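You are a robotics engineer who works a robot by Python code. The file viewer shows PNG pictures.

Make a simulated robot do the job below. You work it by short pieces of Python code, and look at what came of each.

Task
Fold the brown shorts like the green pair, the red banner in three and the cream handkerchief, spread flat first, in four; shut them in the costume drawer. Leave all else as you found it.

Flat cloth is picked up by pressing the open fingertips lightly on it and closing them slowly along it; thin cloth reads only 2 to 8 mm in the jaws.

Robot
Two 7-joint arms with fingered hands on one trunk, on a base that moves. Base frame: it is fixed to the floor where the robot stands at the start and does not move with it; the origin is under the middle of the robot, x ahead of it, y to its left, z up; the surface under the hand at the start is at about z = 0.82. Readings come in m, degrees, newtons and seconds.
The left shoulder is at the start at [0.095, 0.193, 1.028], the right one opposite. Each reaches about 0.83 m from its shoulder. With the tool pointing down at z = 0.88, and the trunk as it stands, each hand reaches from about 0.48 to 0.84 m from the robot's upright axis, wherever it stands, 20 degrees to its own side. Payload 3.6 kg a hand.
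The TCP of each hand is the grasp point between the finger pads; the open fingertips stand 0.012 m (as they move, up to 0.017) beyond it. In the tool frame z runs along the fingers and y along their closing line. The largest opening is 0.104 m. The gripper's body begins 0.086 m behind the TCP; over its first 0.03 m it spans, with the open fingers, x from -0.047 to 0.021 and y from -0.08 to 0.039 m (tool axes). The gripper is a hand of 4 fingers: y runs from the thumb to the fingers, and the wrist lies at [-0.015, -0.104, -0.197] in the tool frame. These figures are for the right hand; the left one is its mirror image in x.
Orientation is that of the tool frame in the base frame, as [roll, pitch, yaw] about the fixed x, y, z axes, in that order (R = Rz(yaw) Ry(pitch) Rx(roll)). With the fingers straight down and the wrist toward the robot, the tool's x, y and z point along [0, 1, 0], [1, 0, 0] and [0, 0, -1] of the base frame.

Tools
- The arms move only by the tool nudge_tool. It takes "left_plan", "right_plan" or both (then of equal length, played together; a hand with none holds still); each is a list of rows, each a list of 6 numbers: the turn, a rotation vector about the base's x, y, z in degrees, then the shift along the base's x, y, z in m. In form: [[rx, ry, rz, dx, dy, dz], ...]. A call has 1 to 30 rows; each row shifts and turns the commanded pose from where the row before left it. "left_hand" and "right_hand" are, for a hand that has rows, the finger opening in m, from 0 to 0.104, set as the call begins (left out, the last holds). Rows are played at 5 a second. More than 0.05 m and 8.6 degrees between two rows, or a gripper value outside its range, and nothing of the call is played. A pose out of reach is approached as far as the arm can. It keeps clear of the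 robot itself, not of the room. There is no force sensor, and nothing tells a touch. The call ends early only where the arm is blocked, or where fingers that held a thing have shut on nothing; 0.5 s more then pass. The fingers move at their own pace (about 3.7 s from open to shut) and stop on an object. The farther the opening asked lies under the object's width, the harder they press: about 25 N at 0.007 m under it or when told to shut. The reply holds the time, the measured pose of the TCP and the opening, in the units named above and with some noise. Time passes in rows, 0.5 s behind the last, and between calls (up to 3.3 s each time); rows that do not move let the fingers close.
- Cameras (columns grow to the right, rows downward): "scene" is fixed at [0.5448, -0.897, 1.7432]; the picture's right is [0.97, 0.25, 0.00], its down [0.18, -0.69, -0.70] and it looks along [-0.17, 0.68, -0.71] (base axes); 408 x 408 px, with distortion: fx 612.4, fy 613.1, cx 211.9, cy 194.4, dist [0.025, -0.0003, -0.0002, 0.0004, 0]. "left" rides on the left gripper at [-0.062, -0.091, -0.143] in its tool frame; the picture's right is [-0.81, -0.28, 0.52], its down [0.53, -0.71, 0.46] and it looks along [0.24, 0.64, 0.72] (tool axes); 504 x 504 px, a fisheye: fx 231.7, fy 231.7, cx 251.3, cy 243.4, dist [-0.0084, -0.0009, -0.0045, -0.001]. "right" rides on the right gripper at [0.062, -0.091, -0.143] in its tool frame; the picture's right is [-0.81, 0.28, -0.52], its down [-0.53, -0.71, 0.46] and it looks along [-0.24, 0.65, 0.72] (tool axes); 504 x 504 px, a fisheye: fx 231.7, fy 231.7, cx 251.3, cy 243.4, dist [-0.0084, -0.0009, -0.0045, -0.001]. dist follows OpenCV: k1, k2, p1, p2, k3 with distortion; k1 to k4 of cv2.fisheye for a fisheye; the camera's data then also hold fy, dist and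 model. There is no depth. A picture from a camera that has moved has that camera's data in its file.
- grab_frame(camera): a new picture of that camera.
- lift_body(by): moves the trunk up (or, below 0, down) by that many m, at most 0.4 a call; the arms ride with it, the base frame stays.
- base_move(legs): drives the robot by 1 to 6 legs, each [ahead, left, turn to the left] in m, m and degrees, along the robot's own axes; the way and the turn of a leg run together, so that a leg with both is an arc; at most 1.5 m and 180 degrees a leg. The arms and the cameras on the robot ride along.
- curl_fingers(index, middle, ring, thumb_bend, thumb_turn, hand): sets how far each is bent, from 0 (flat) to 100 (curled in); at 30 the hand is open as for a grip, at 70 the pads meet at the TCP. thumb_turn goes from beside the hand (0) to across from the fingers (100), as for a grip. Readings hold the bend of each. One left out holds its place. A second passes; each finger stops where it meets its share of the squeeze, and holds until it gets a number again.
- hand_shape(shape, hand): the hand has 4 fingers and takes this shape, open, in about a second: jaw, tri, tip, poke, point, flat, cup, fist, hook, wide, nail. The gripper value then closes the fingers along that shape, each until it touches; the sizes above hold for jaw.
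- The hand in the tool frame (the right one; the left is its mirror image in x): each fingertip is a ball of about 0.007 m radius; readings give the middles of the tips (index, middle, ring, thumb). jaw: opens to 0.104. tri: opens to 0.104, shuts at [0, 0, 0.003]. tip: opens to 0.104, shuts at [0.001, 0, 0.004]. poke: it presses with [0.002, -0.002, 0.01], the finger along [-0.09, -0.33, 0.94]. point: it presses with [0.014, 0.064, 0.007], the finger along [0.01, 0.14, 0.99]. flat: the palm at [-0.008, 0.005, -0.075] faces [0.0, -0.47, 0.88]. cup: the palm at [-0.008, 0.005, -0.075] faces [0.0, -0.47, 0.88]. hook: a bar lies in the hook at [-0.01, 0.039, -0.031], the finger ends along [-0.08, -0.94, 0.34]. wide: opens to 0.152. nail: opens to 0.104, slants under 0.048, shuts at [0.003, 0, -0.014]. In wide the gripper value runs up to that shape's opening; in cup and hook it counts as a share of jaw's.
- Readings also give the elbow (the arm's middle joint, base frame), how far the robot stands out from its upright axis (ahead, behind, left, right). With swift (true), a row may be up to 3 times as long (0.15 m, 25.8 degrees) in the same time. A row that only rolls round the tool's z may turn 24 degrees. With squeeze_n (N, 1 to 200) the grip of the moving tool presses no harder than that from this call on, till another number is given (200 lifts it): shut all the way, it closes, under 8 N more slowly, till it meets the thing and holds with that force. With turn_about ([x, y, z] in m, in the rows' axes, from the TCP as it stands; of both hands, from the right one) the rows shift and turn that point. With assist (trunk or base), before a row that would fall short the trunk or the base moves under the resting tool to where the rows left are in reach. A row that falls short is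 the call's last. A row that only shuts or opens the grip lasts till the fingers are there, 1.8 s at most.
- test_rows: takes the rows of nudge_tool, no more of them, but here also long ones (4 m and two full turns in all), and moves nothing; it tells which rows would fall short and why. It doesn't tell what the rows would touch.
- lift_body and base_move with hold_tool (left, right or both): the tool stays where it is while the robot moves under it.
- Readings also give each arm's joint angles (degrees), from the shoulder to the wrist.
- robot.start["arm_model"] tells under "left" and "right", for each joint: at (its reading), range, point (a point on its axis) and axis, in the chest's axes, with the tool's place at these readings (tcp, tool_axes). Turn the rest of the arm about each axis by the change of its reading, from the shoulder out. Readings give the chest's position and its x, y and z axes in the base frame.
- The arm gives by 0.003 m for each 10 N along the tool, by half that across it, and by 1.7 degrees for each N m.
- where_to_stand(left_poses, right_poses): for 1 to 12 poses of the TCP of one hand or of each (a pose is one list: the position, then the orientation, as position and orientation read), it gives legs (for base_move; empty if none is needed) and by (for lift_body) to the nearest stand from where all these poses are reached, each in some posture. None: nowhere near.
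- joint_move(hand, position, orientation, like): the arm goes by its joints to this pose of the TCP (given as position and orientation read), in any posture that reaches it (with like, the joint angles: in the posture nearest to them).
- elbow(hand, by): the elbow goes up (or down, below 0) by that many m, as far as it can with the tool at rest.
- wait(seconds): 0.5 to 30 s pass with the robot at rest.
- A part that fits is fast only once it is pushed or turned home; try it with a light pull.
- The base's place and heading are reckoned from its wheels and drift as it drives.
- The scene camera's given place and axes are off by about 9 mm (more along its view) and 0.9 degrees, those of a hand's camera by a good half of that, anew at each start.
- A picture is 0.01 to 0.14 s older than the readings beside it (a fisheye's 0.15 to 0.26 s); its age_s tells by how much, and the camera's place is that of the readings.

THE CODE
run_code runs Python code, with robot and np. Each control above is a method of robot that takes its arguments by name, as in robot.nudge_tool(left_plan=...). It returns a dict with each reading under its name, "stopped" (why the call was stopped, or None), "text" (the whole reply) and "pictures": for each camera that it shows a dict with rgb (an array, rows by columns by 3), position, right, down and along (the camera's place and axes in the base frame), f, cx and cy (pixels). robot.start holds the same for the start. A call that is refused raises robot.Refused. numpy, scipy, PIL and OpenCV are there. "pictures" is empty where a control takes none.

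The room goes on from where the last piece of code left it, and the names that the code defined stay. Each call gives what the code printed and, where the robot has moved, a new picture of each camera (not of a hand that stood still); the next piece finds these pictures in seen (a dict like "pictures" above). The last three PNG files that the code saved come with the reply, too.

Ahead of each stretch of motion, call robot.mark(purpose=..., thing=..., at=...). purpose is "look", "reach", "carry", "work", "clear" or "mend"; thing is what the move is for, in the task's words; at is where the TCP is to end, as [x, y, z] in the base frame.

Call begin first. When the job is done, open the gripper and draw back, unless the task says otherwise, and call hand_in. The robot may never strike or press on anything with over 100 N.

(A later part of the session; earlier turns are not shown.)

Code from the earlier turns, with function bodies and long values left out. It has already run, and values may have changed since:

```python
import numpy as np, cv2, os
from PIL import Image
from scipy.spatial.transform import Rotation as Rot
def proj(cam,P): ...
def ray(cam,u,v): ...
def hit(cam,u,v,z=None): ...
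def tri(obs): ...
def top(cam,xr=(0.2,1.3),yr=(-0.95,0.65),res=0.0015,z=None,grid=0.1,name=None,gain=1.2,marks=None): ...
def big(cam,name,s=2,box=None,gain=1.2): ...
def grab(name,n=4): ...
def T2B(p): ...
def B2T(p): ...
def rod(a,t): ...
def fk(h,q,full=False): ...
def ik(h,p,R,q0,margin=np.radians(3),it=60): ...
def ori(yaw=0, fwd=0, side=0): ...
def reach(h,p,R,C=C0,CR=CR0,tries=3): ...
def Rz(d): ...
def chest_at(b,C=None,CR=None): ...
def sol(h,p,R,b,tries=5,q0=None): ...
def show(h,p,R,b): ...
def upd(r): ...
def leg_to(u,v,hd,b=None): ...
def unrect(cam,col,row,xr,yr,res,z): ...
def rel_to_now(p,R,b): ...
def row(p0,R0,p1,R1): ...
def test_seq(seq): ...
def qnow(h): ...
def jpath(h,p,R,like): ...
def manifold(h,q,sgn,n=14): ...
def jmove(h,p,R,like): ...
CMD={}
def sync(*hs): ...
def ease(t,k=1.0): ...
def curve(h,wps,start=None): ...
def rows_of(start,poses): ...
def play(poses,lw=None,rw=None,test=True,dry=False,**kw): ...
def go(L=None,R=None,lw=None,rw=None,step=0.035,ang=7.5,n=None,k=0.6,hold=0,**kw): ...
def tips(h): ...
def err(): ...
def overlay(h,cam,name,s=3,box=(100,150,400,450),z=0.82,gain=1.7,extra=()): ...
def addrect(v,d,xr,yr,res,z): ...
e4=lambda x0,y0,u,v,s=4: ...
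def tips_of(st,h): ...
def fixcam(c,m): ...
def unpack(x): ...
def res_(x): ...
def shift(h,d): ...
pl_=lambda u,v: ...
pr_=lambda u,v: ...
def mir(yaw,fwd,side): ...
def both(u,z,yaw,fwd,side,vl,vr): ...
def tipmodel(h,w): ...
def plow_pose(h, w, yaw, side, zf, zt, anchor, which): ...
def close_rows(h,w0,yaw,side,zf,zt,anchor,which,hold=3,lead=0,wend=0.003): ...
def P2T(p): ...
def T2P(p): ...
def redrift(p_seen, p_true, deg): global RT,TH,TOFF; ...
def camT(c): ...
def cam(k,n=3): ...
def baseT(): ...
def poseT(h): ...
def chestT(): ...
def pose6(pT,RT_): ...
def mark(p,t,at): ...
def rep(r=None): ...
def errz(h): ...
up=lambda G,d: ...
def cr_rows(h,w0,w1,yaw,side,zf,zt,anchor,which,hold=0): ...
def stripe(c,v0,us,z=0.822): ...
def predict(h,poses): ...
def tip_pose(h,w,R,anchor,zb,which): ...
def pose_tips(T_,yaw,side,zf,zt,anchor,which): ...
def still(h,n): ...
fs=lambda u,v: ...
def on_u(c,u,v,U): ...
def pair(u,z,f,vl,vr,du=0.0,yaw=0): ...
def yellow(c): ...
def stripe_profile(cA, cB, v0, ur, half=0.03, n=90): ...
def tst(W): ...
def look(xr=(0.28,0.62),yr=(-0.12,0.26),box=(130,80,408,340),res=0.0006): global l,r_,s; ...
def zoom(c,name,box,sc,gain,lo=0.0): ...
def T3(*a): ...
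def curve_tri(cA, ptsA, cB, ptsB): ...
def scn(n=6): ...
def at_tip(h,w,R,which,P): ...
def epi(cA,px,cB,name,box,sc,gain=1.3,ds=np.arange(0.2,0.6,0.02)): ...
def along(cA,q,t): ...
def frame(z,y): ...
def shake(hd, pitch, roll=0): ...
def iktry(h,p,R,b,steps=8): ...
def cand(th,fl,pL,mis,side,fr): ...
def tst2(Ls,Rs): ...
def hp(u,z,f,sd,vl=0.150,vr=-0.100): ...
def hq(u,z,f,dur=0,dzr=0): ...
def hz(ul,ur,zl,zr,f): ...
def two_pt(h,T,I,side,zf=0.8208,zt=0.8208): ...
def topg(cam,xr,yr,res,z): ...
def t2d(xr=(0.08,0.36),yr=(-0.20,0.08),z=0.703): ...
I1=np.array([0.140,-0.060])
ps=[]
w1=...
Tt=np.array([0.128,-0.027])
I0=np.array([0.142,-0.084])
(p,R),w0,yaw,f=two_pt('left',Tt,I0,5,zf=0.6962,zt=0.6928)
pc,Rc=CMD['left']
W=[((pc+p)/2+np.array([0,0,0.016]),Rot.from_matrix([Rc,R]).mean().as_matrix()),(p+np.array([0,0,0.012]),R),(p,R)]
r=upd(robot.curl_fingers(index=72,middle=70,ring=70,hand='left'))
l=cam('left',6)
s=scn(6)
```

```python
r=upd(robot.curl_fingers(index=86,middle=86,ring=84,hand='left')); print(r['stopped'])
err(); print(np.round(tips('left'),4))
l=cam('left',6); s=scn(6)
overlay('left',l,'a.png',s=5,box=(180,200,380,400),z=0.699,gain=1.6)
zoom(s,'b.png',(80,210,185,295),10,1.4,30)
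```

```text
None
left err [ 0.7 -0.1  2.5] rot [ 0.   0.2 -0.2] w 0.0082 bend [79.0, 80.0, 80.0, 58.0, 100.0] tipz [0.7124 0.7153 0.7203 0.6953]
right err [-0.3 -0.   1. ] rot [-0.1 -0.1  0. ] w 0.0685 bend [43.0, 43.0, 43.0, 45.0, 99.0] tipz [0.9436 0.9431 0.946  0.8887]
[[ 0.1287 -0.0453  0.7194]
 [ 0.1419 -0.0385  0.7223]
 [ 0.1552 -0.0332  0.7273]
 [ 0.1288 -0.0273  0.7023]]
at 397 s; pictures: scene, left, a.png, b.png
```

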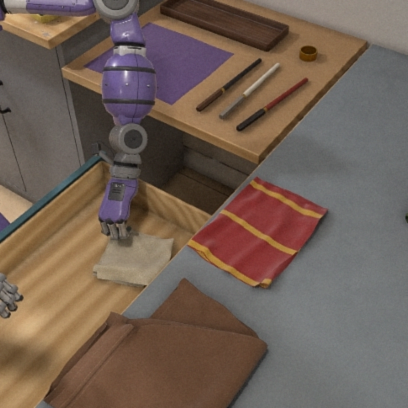

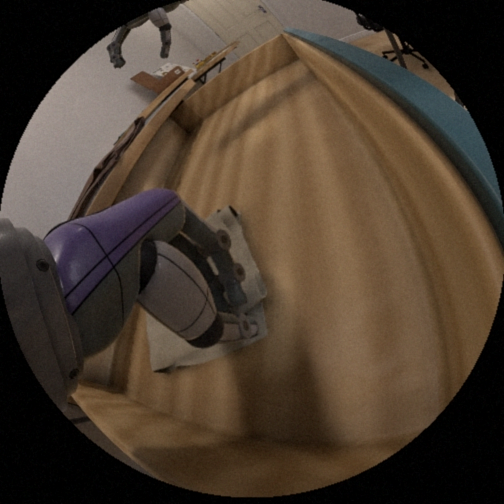

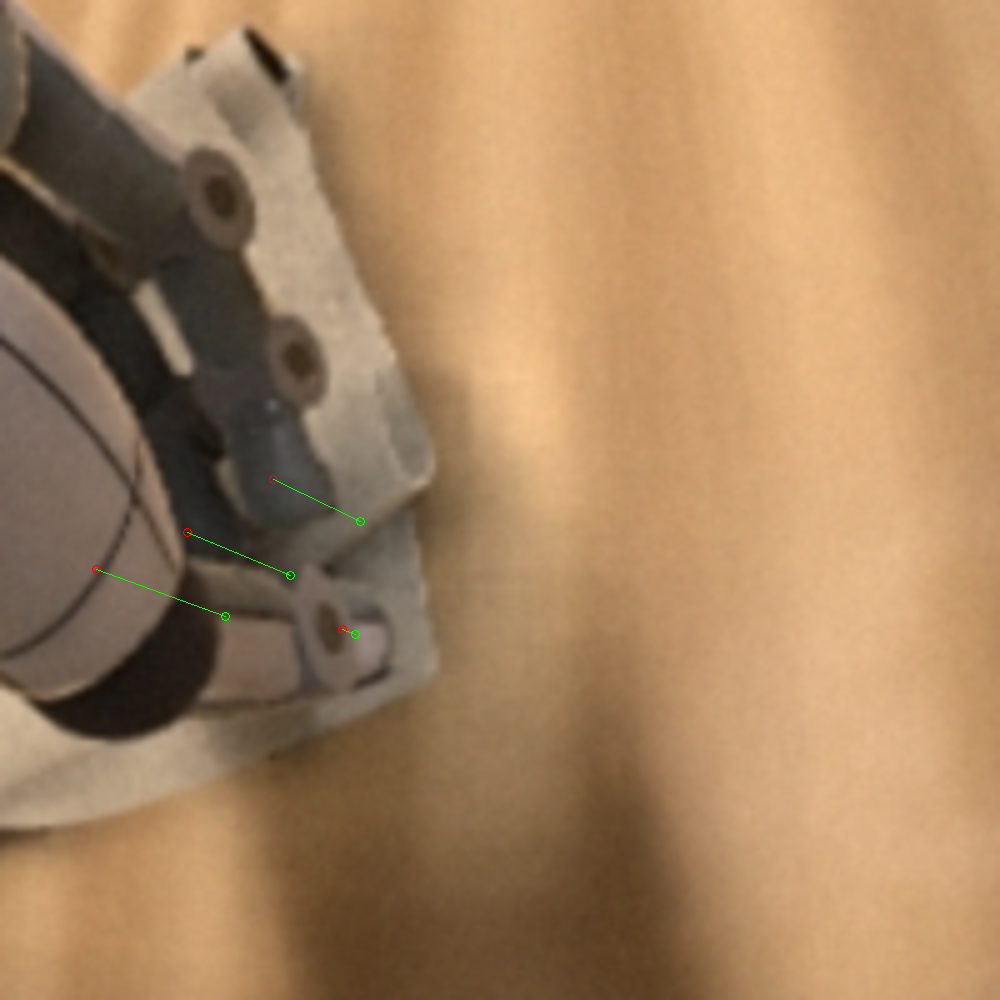

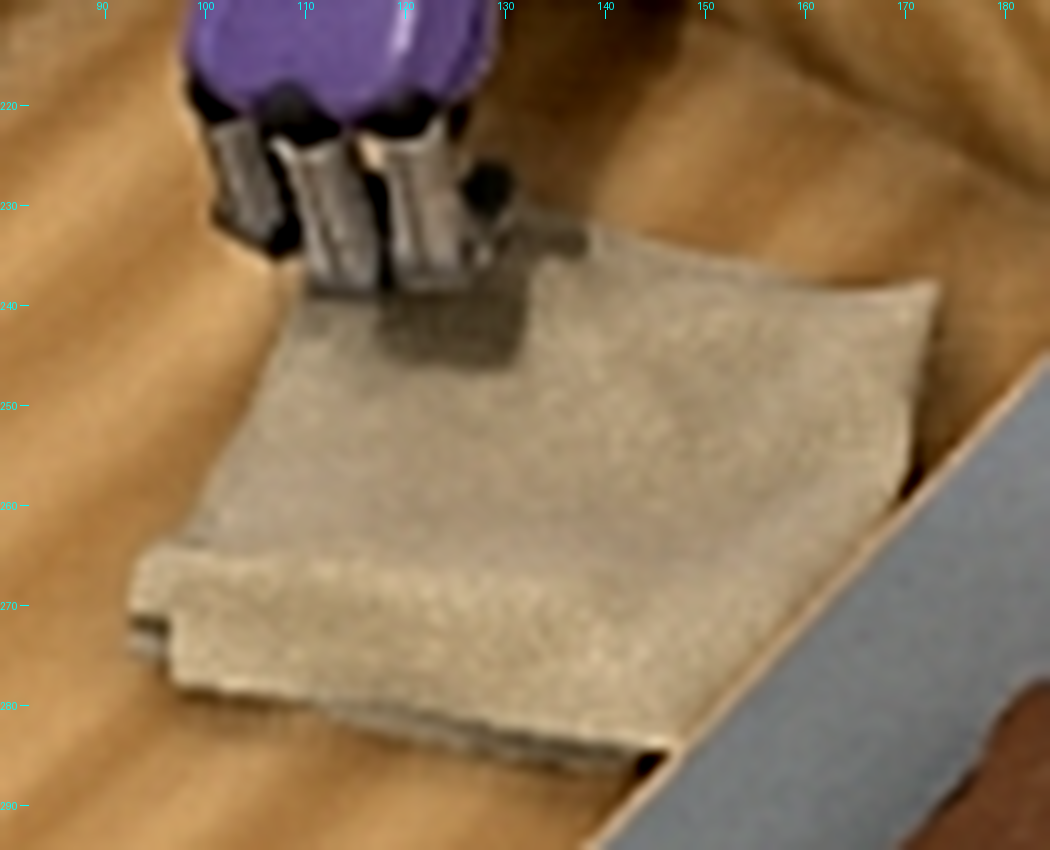

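```python
w=0.03
R1=ori(-76,-14,4); Q=tipmodel('left',w)@R1.T; print(np.round(Q,4))
p1,_=at_tip('left',w,R1,0,[0.139,-0.064,0.6955+0.007])
pc,Rc=CMD['left']
mark('mend','cream handkerchief',p1+np.array([0,0.025,0]))
r=play({'left':[(pc+np.array([0,0,0.008]),Rc),(pc+np.array([0,0,0.018]),Rc)]})
r=go(L=[(p1+np.array([0,0,0.018]),R1),(p1,R1)],lw=w,step=0.008,n=7,hold=1); err(); print(np.round(tips('left'),4))
l0=cam('left',3)
r=go(L=[(p1+np.array([-0.002,0.025,0]),R1)],step=0.005,hold=1); err(); print(np.round(tips('left'),4))
l=cam('left',6); s=scn(6)
overlay('left',l0,'r.png',s=4,box=(180,200,380,400),z=0.699,gain=1.6)
overlay('left',l,'a.png',s=4,box=(180,200,380,400),z=0.699,gain=1.6)
zoom(s,'b.png',(80,210,185,295),10,1.4,30)
```

```text
[[-0.0005 -0.0215 -0.01  ]
 [ 0.0159 -0.0174 -0.0087]
 [ 0.0318 -0.0155 -0.0037]
 [-0.0054  0.0224  0.0027]]
left err [1.2 0.3 2. ] rot [-0.3  0.   0.1] w 0.0294 bend [58.0, 58.0, 59.0, 58.0, 100.0] tipz [0.6982 0.6991 0.7038 0.7107]
right err [-0.2  0.   0.9] rot [-0.1 -0.1 -0.1] w 0.0685 bend [43.0, 43.0, 43.0, 45.0, 99.0] tipz [0.9435 0.943  0.9459 0.8886]
[[ 0.1402 -0.0634  0.7052]
 [ 0.1566 -0.0594  0.7061]
 [ 0.173  -0.0586  0.7108]
 [ 0.1352 -0.0191  0.7177]]
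left err [0.7 0.1 2.1] rot [-0.4 -0.   0.1] w 0.0294 bend [58.0, 58.0, 59.0, 58.0, 100.0] tipz [0.6984 0.6992 0.704  0.7108]
right err [-0.3  0.1  1. ] rot [-0.1 -0.1  0. ] w 0.0685 bend [43.0, 43.0, 43.0, 45.0, 99.0] tipz [0.9436 0.9431 0.946  0.8887]
[[ 0.1378 -0.0386  0.7054]
 [ 0.1542 -0.0347  0.7062]
 [ 0.1705 -0.0339  0.711 ]
 [ 0.1328  0.0056  0.7178]]
at 404 s; pictures: scene, left, r.png, a.png, b.png
```

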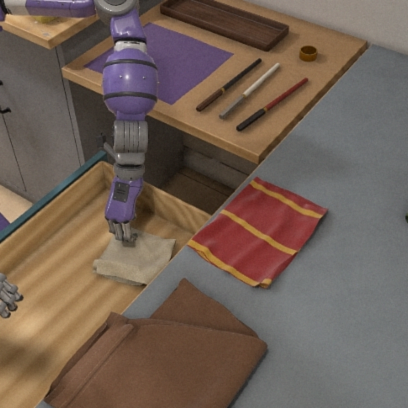

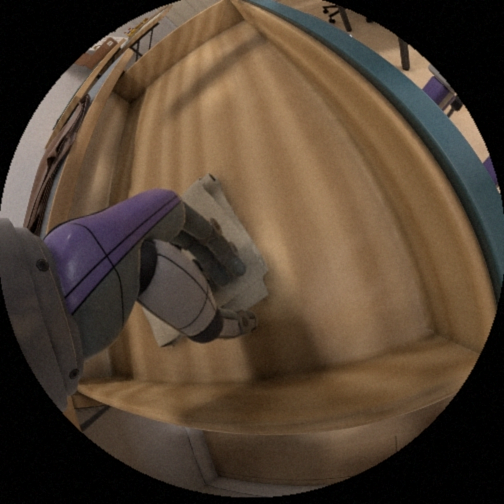

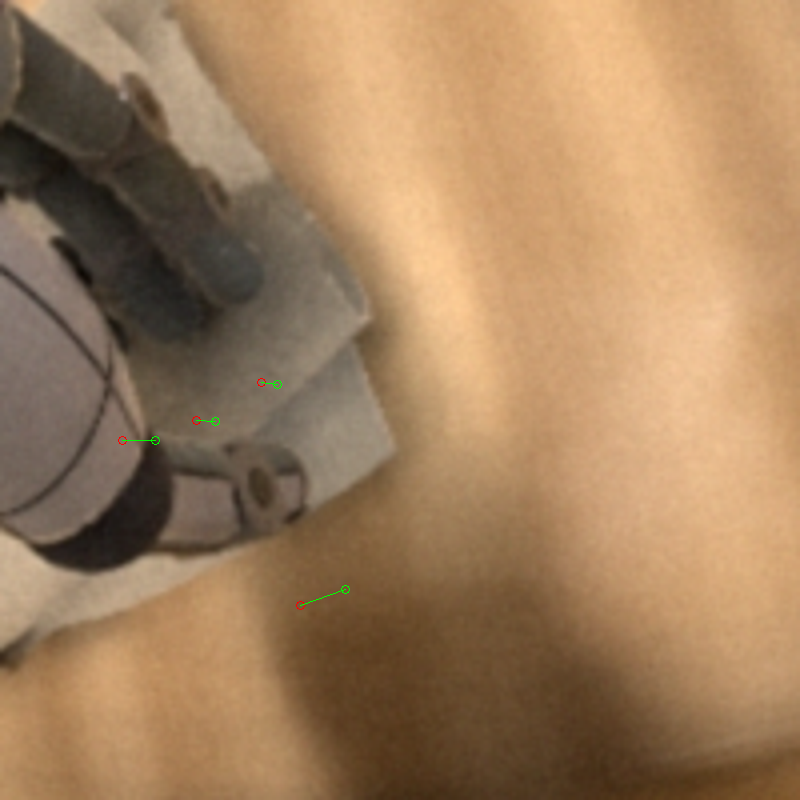

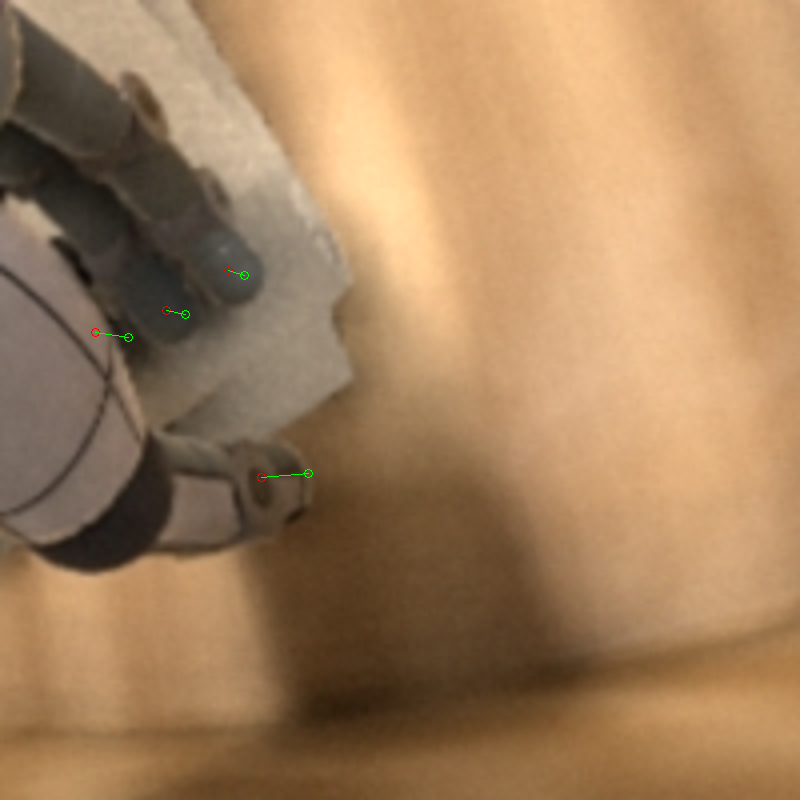

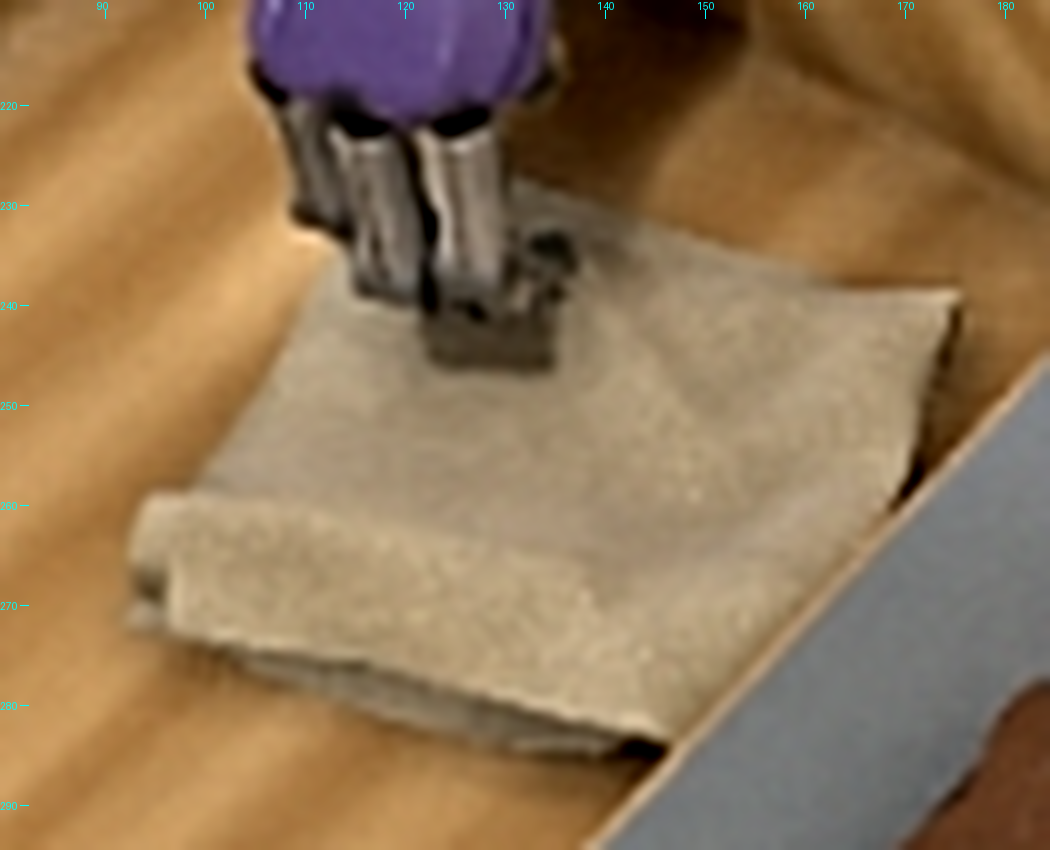

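```python
for p in [(96,259),(115,261),(136,266)]: print(np.round(hit(s,*p,0.718),3))
w=0.075
pp,Rp,f=plow_pose('left',w,-76,-3,0.694,0.694,(0.178,-0.124),0); print(f,np.round(pp+tipmodel('left',w)@Rp.T,3))
pc,Rc=CMD['left']
mark('work','cream handkerchief',pp)
r=play({'left':[(pc+np.array([0,0,0.012]),Rc)]})
r=go(L=[(pc+np.array([0.008,-0.01,0.035]),Rc),(pp+np.array([0,-0.004,0.04]),Rp)],lw=w,step=0.012,n=8,hold=1); err()
l=cam('left',6); s=scn(6)
overlay('left',l,'a.png',s=4,box=(150,170,390,410),z=0.715,gain=1.6)
t2d()
zoom(s,'b.png',(80,210,185,295),10,1.4,30)
```

```text
[ 0.149 -0.123  0.718]
[ 0.186 -0.105  0.718]
[ 0.232 -0.09   0.718]
1.25 [[ 0.178 -0.124  0.702]
 [ 0.194 -0.12   0.701]
 [ 0.21  -0.116  0.705]
 [ 0.162 -0.035  0.701]]
left err [1.2 0.1 2.1] rot [-0.1 -0.  -0. ] w 0.076 bend [41.0, 41.0, 41.0, 41.0, 99.0] tipz [0.7378 0.7367 0.74   0.7363]
right err [-0.2  0.   0.9] rot [-0.1 -0.1  0. ] w 0.0685 bend [43.0, 43.0, 43.0, 45.0, 99.0] tipz [0.9435 0.943  0.9459 0.8886]
at 407 s; pictures: scene, left, a.png, t2.png, b.png
```

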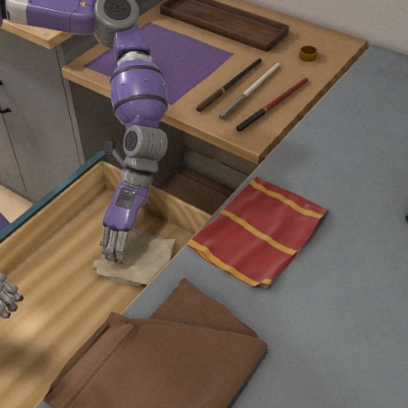

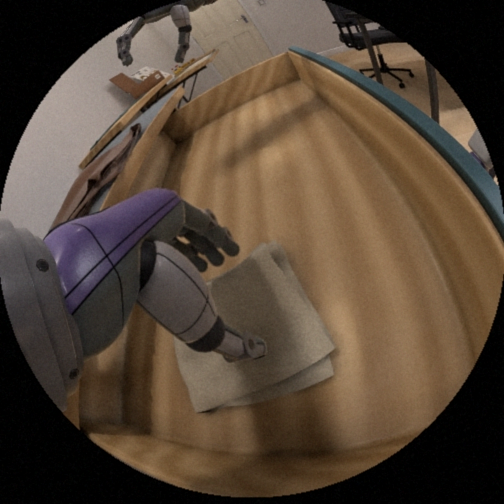

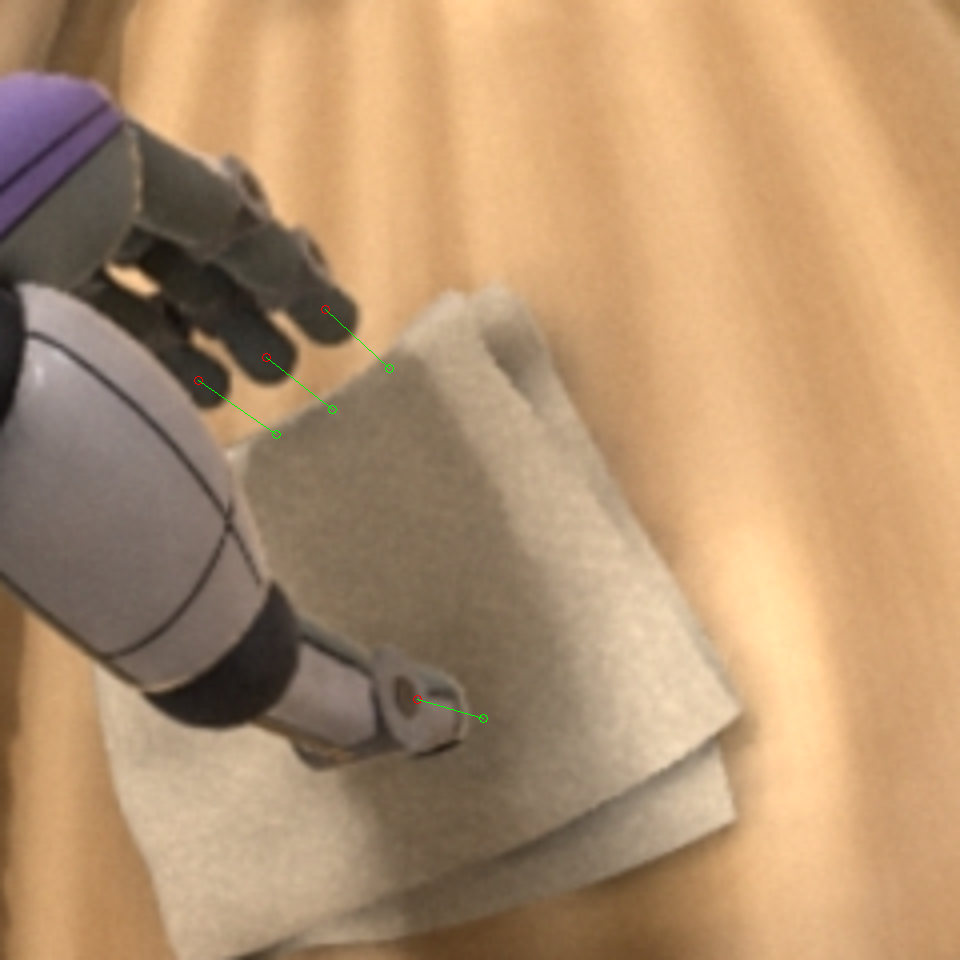

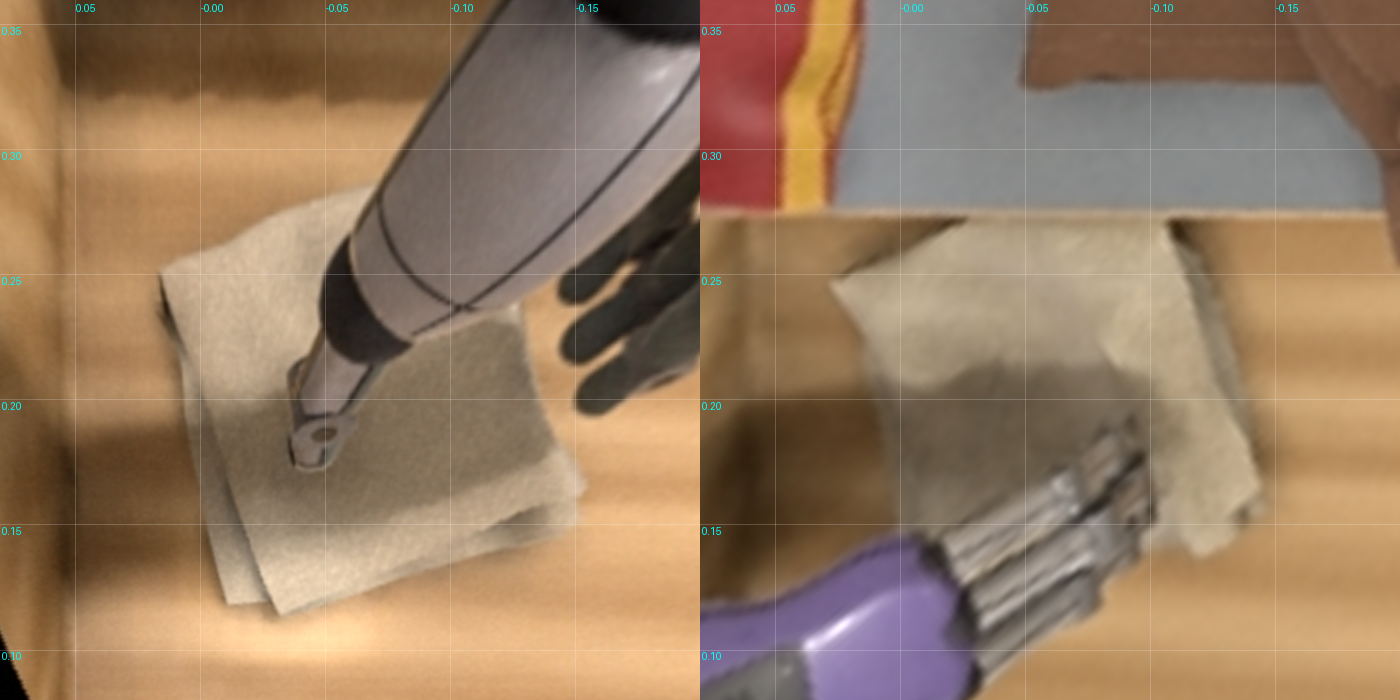

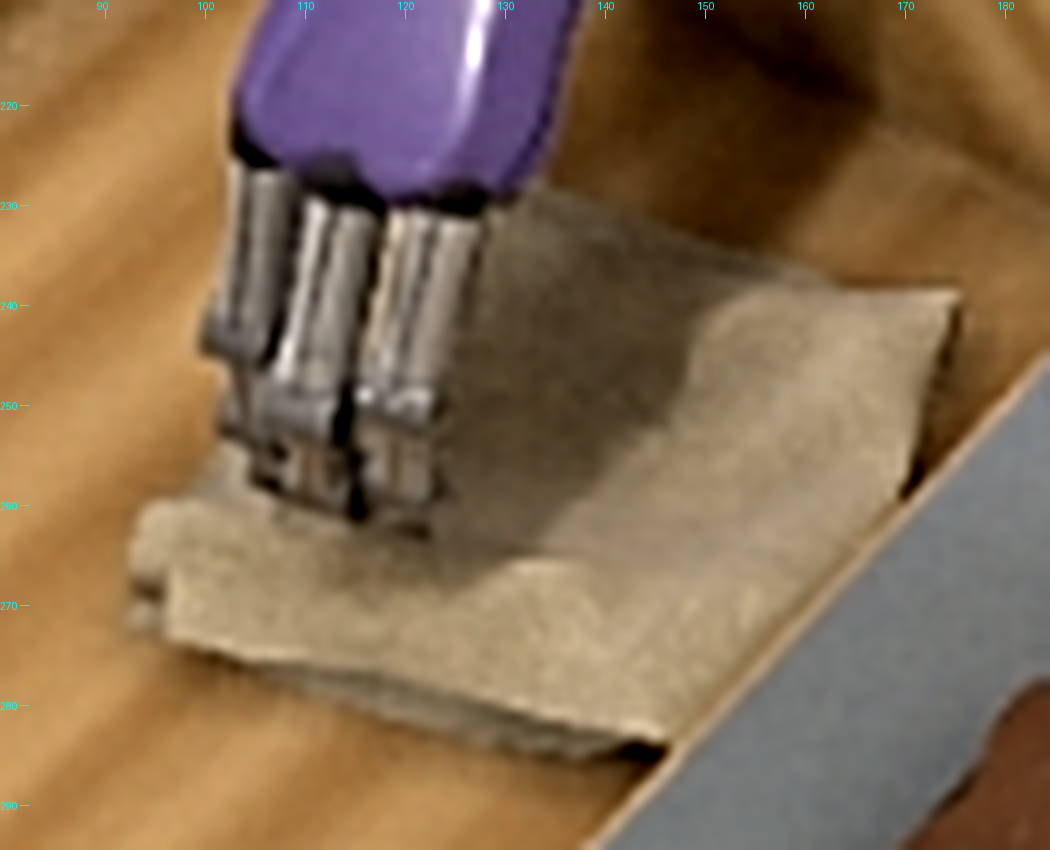

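```python
pd=pp+np.array([-0.008,0.008,-0.0012])
r=go(L=[(pp+np.array([-0.008,-0.005,0.024]),Rp),(pd+np.array([0,-0.005,0.009]),Rp),(pd,Rp)],step=0.007,hold=1); err()
Rz=lambda a: Rot.from_euler('z',a,degrees=True).as_matrix()
pe=np.array([0.245,-0.024,pd[2]])
mark('carry','cream handkerchief',pe)
if errz('left')>0.0024:
    r=go(L=[(pd+(pe-pd)*0.35,Rz(-3.5)@Rp)],step=0.008,hold=1); err()
l=cam('left',6); s=scn(6)
overlay('left',l,'a.png',s=4,box=(150,170,390,410),z=0.70,gain=1.6)
zoom(s,'b.png',(90,210,195,295),10,1.4,30)
```

```text
left err [ 0.6 -0.1  3.3] rot [-0.2 -0.1 -0. ] w 0.0763 bend [41.0, 41.0, 41.0, 41.0, 99.0] tipz [0.6971 0.6963 0.7001 0.6963]
right err [-0.4 -0.   1. ] rot [-0.1 -0.1  0. ] w 0.0685 bend [43.0, 43.0, 43.0, 45.0, 99.0] tipz [0.9436 0.9431 0.946  0.8887]
left err [ 0.7 -0.3  3.1] rot [-0.3  0.1 -0. ] w 0.0765 bend [41.0, 41.0, 41.0, 41.0, 99.0] tipz [0.6973 0.6961 0.6998 0.6952]
right err [-0.5 -0.1  1.1] rot [-0.1 -0.1  0. ] w 0.0685 bend [43.0, 43.0, 43.0, 45.0, 99.0] tipz [0.9437 0.9432 0.9461 0.8888]
at 411 s; pictures: scene, left, a.png, b.png
```

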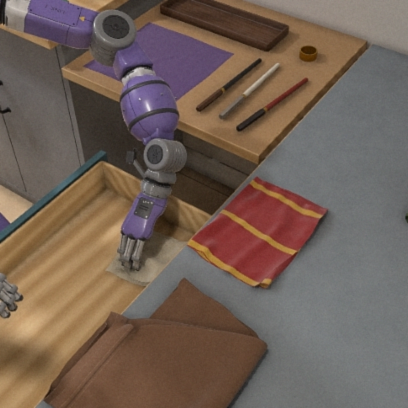

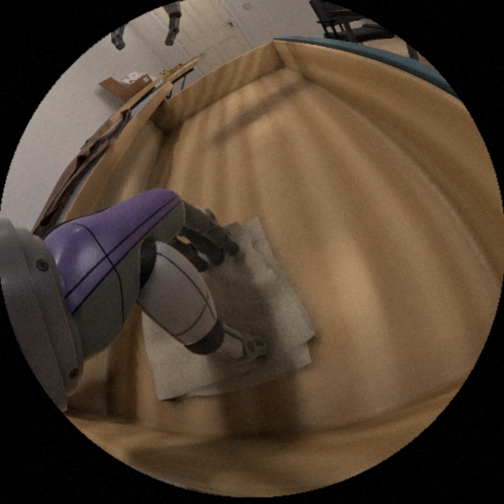

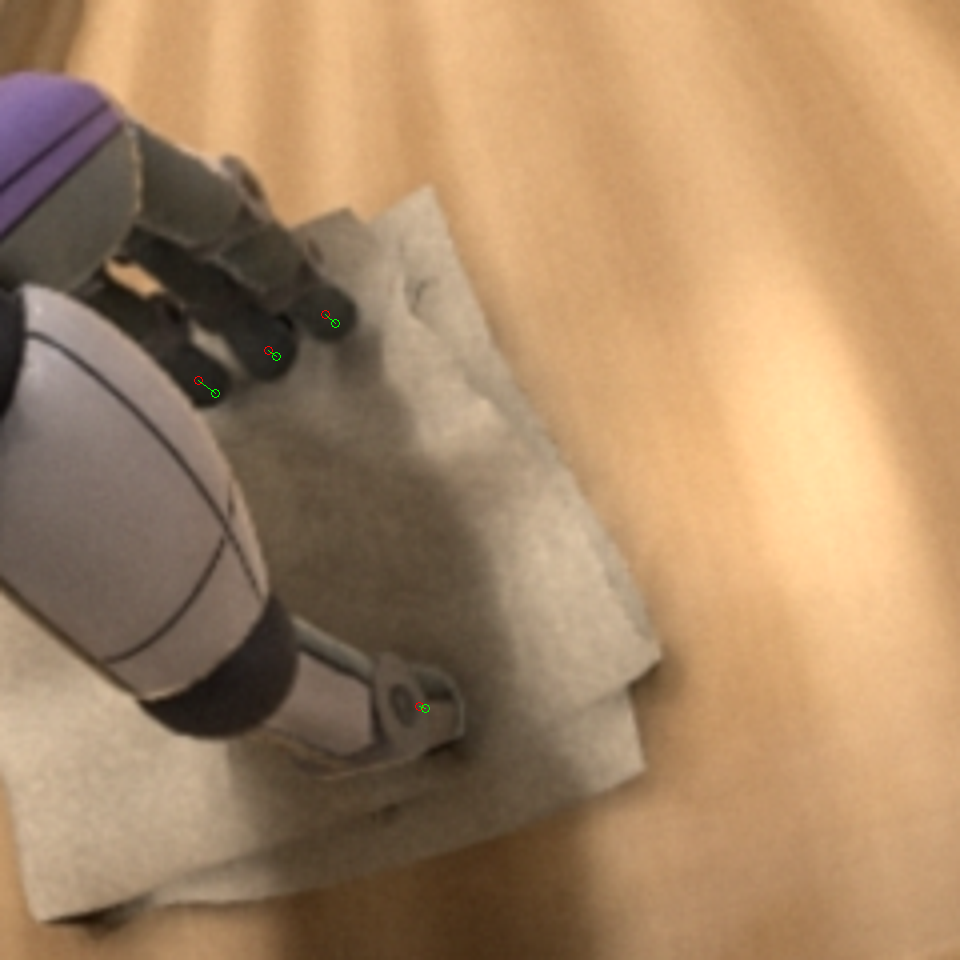

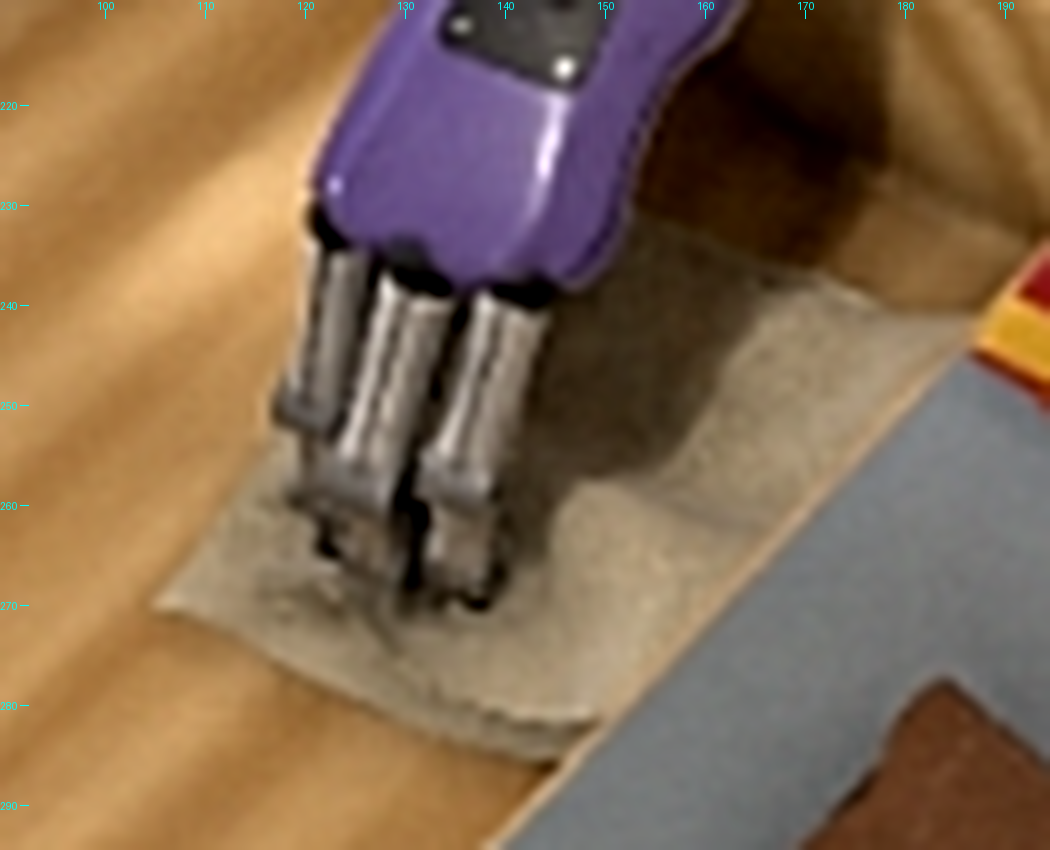

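```python
Re=Rz(-9)@Rp
r=go(L=[(pe+np.array([0,0,0.0005]),Re)],step=0.01,hold=1); err()
mark('clear','cream handkerchief',[0.20,-0.08,0.80])
r=go(L=[(pe+np.array([0,0,0.03]),Re),(np.array([0.22,-0.06,0.80]),ori(-50,12,0))],step=0.02,hold=1)
l=cam('left',6); s=scn(6); r_=cam('right',5)
t2d((0.14,0.42),(-0.19,0.09))
zoom(l,'a.png',(130,200,380,450),4,1.8,10)
zoom(r_,'r.png',(0,190,100,290),9,2.2,10)
```

```text
left err [ 0.4 -0.2  3. ] rot [-0.  -0.   0.1] w 0.0654 bend [45.0, 45.0, 49.0, 45.0, 99.0] tipz [0.6971 0.6976 0.7    0.6967]
right err [-0.3 -0.1  1. ] rot [-0.1 -0.1  0. ] w 0.0685 bend [43.0, 43.0, 43.0, 45.0, 99.0] tipz [0.9436 0.9431 0.946  0.8887]
at 416 s; pictures: scene, left, t2.png, a.png, r.png
```

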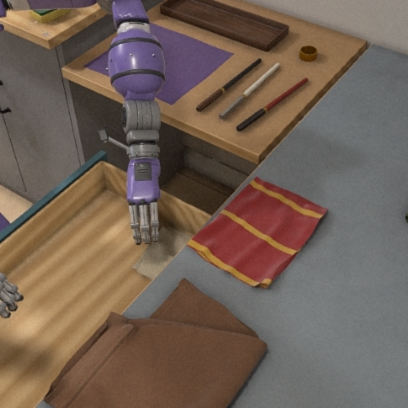

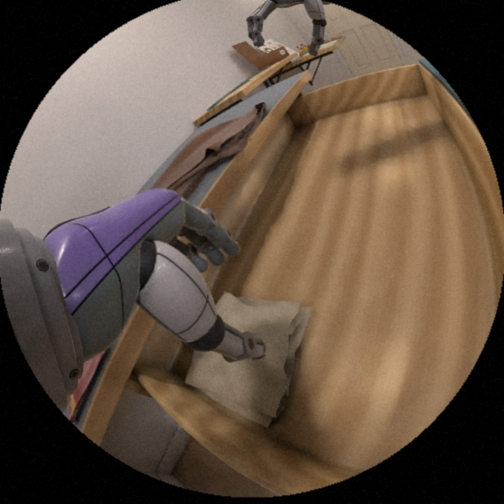

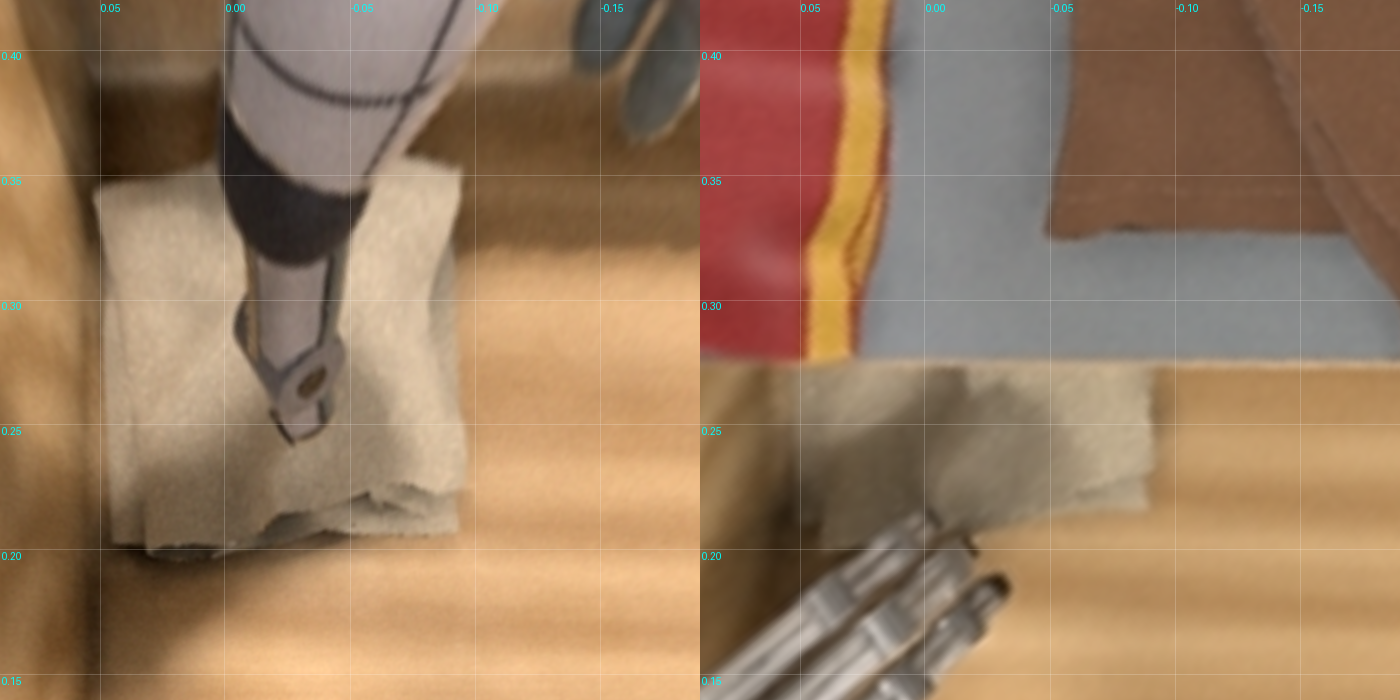

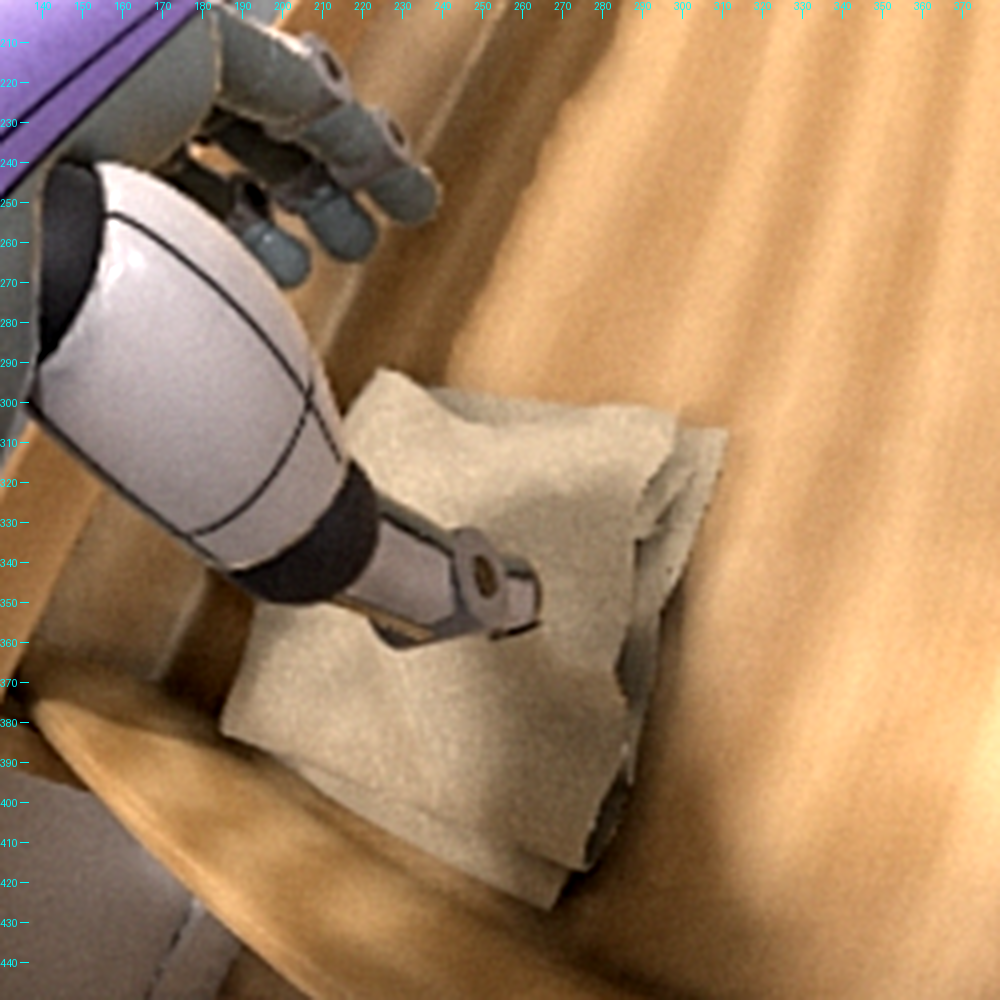

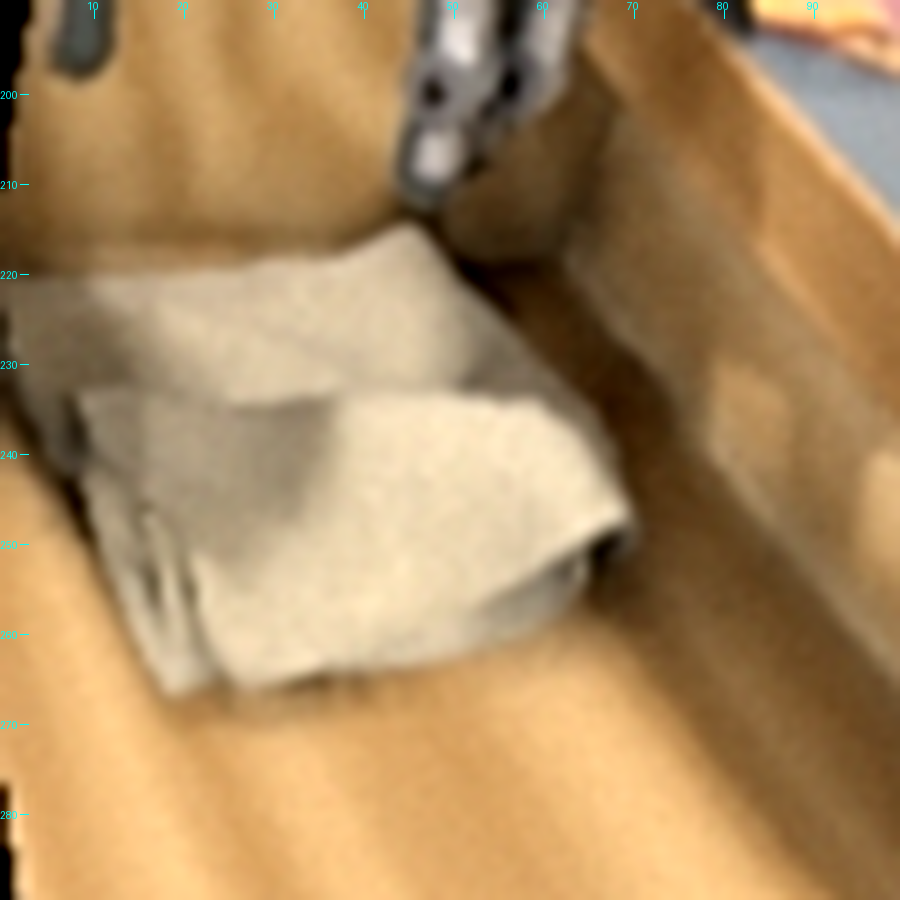

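```python
def hitv(cam,px,py,v):
    a=hit(cam,px,py,0.7); b=hit(cam,px,py,0.8); t=(v-a[1])/(b[1]-a[1]); return a+t*(b-a)
for p in [(9,233),(25,234),(42,233),(58,234)]: print([np.round(hitv(r_,*p,v),3) for v in (-0.015,-0.03)])
print(T3((r_,9,233),(l,283,366)))
a=top(s,(0.28,0.66),(-0.50,-0.08),0.0006,z=0.835,gain=1.4,grid=0.05); b=top(r_,(0.28,0.66),(-0.50,-0.08),0.0006,z=0.835,gain=1.7,grid=0.05)
I=Image.new('RGB',(a.width*2,a.height)); I.paste(a,(0,0)); I.paste(b,(a.width,0)); I.save('t2.png')
zoom(s,'b.png',(30,265,290,408),4,1.6,10)
zoom(r_,'r.png',(110,190,290,340),6,2.0,10)
```

```text
[array([ 0.214, -0.015,  0.705]), array([ 0.208, -0.03 ,  0.716])]
[array([ 0.256, -0.015,  0.701]), array([ 0.248, -0.03 ,  0.712])]
[array([ 0.301, -0.015,  0.702]), array([ 0.291, -0.03 ,  0.712])]
[array([ 0.348, -0.015,  0.697]), array([ 0.336, -0.03 ,  0.708])]
(array([ 0.2111, -0.0222,  0.7104]), array([0.0002, 0.0002]))
at 416 s; pictures: t2.png, b.png, r.png
```

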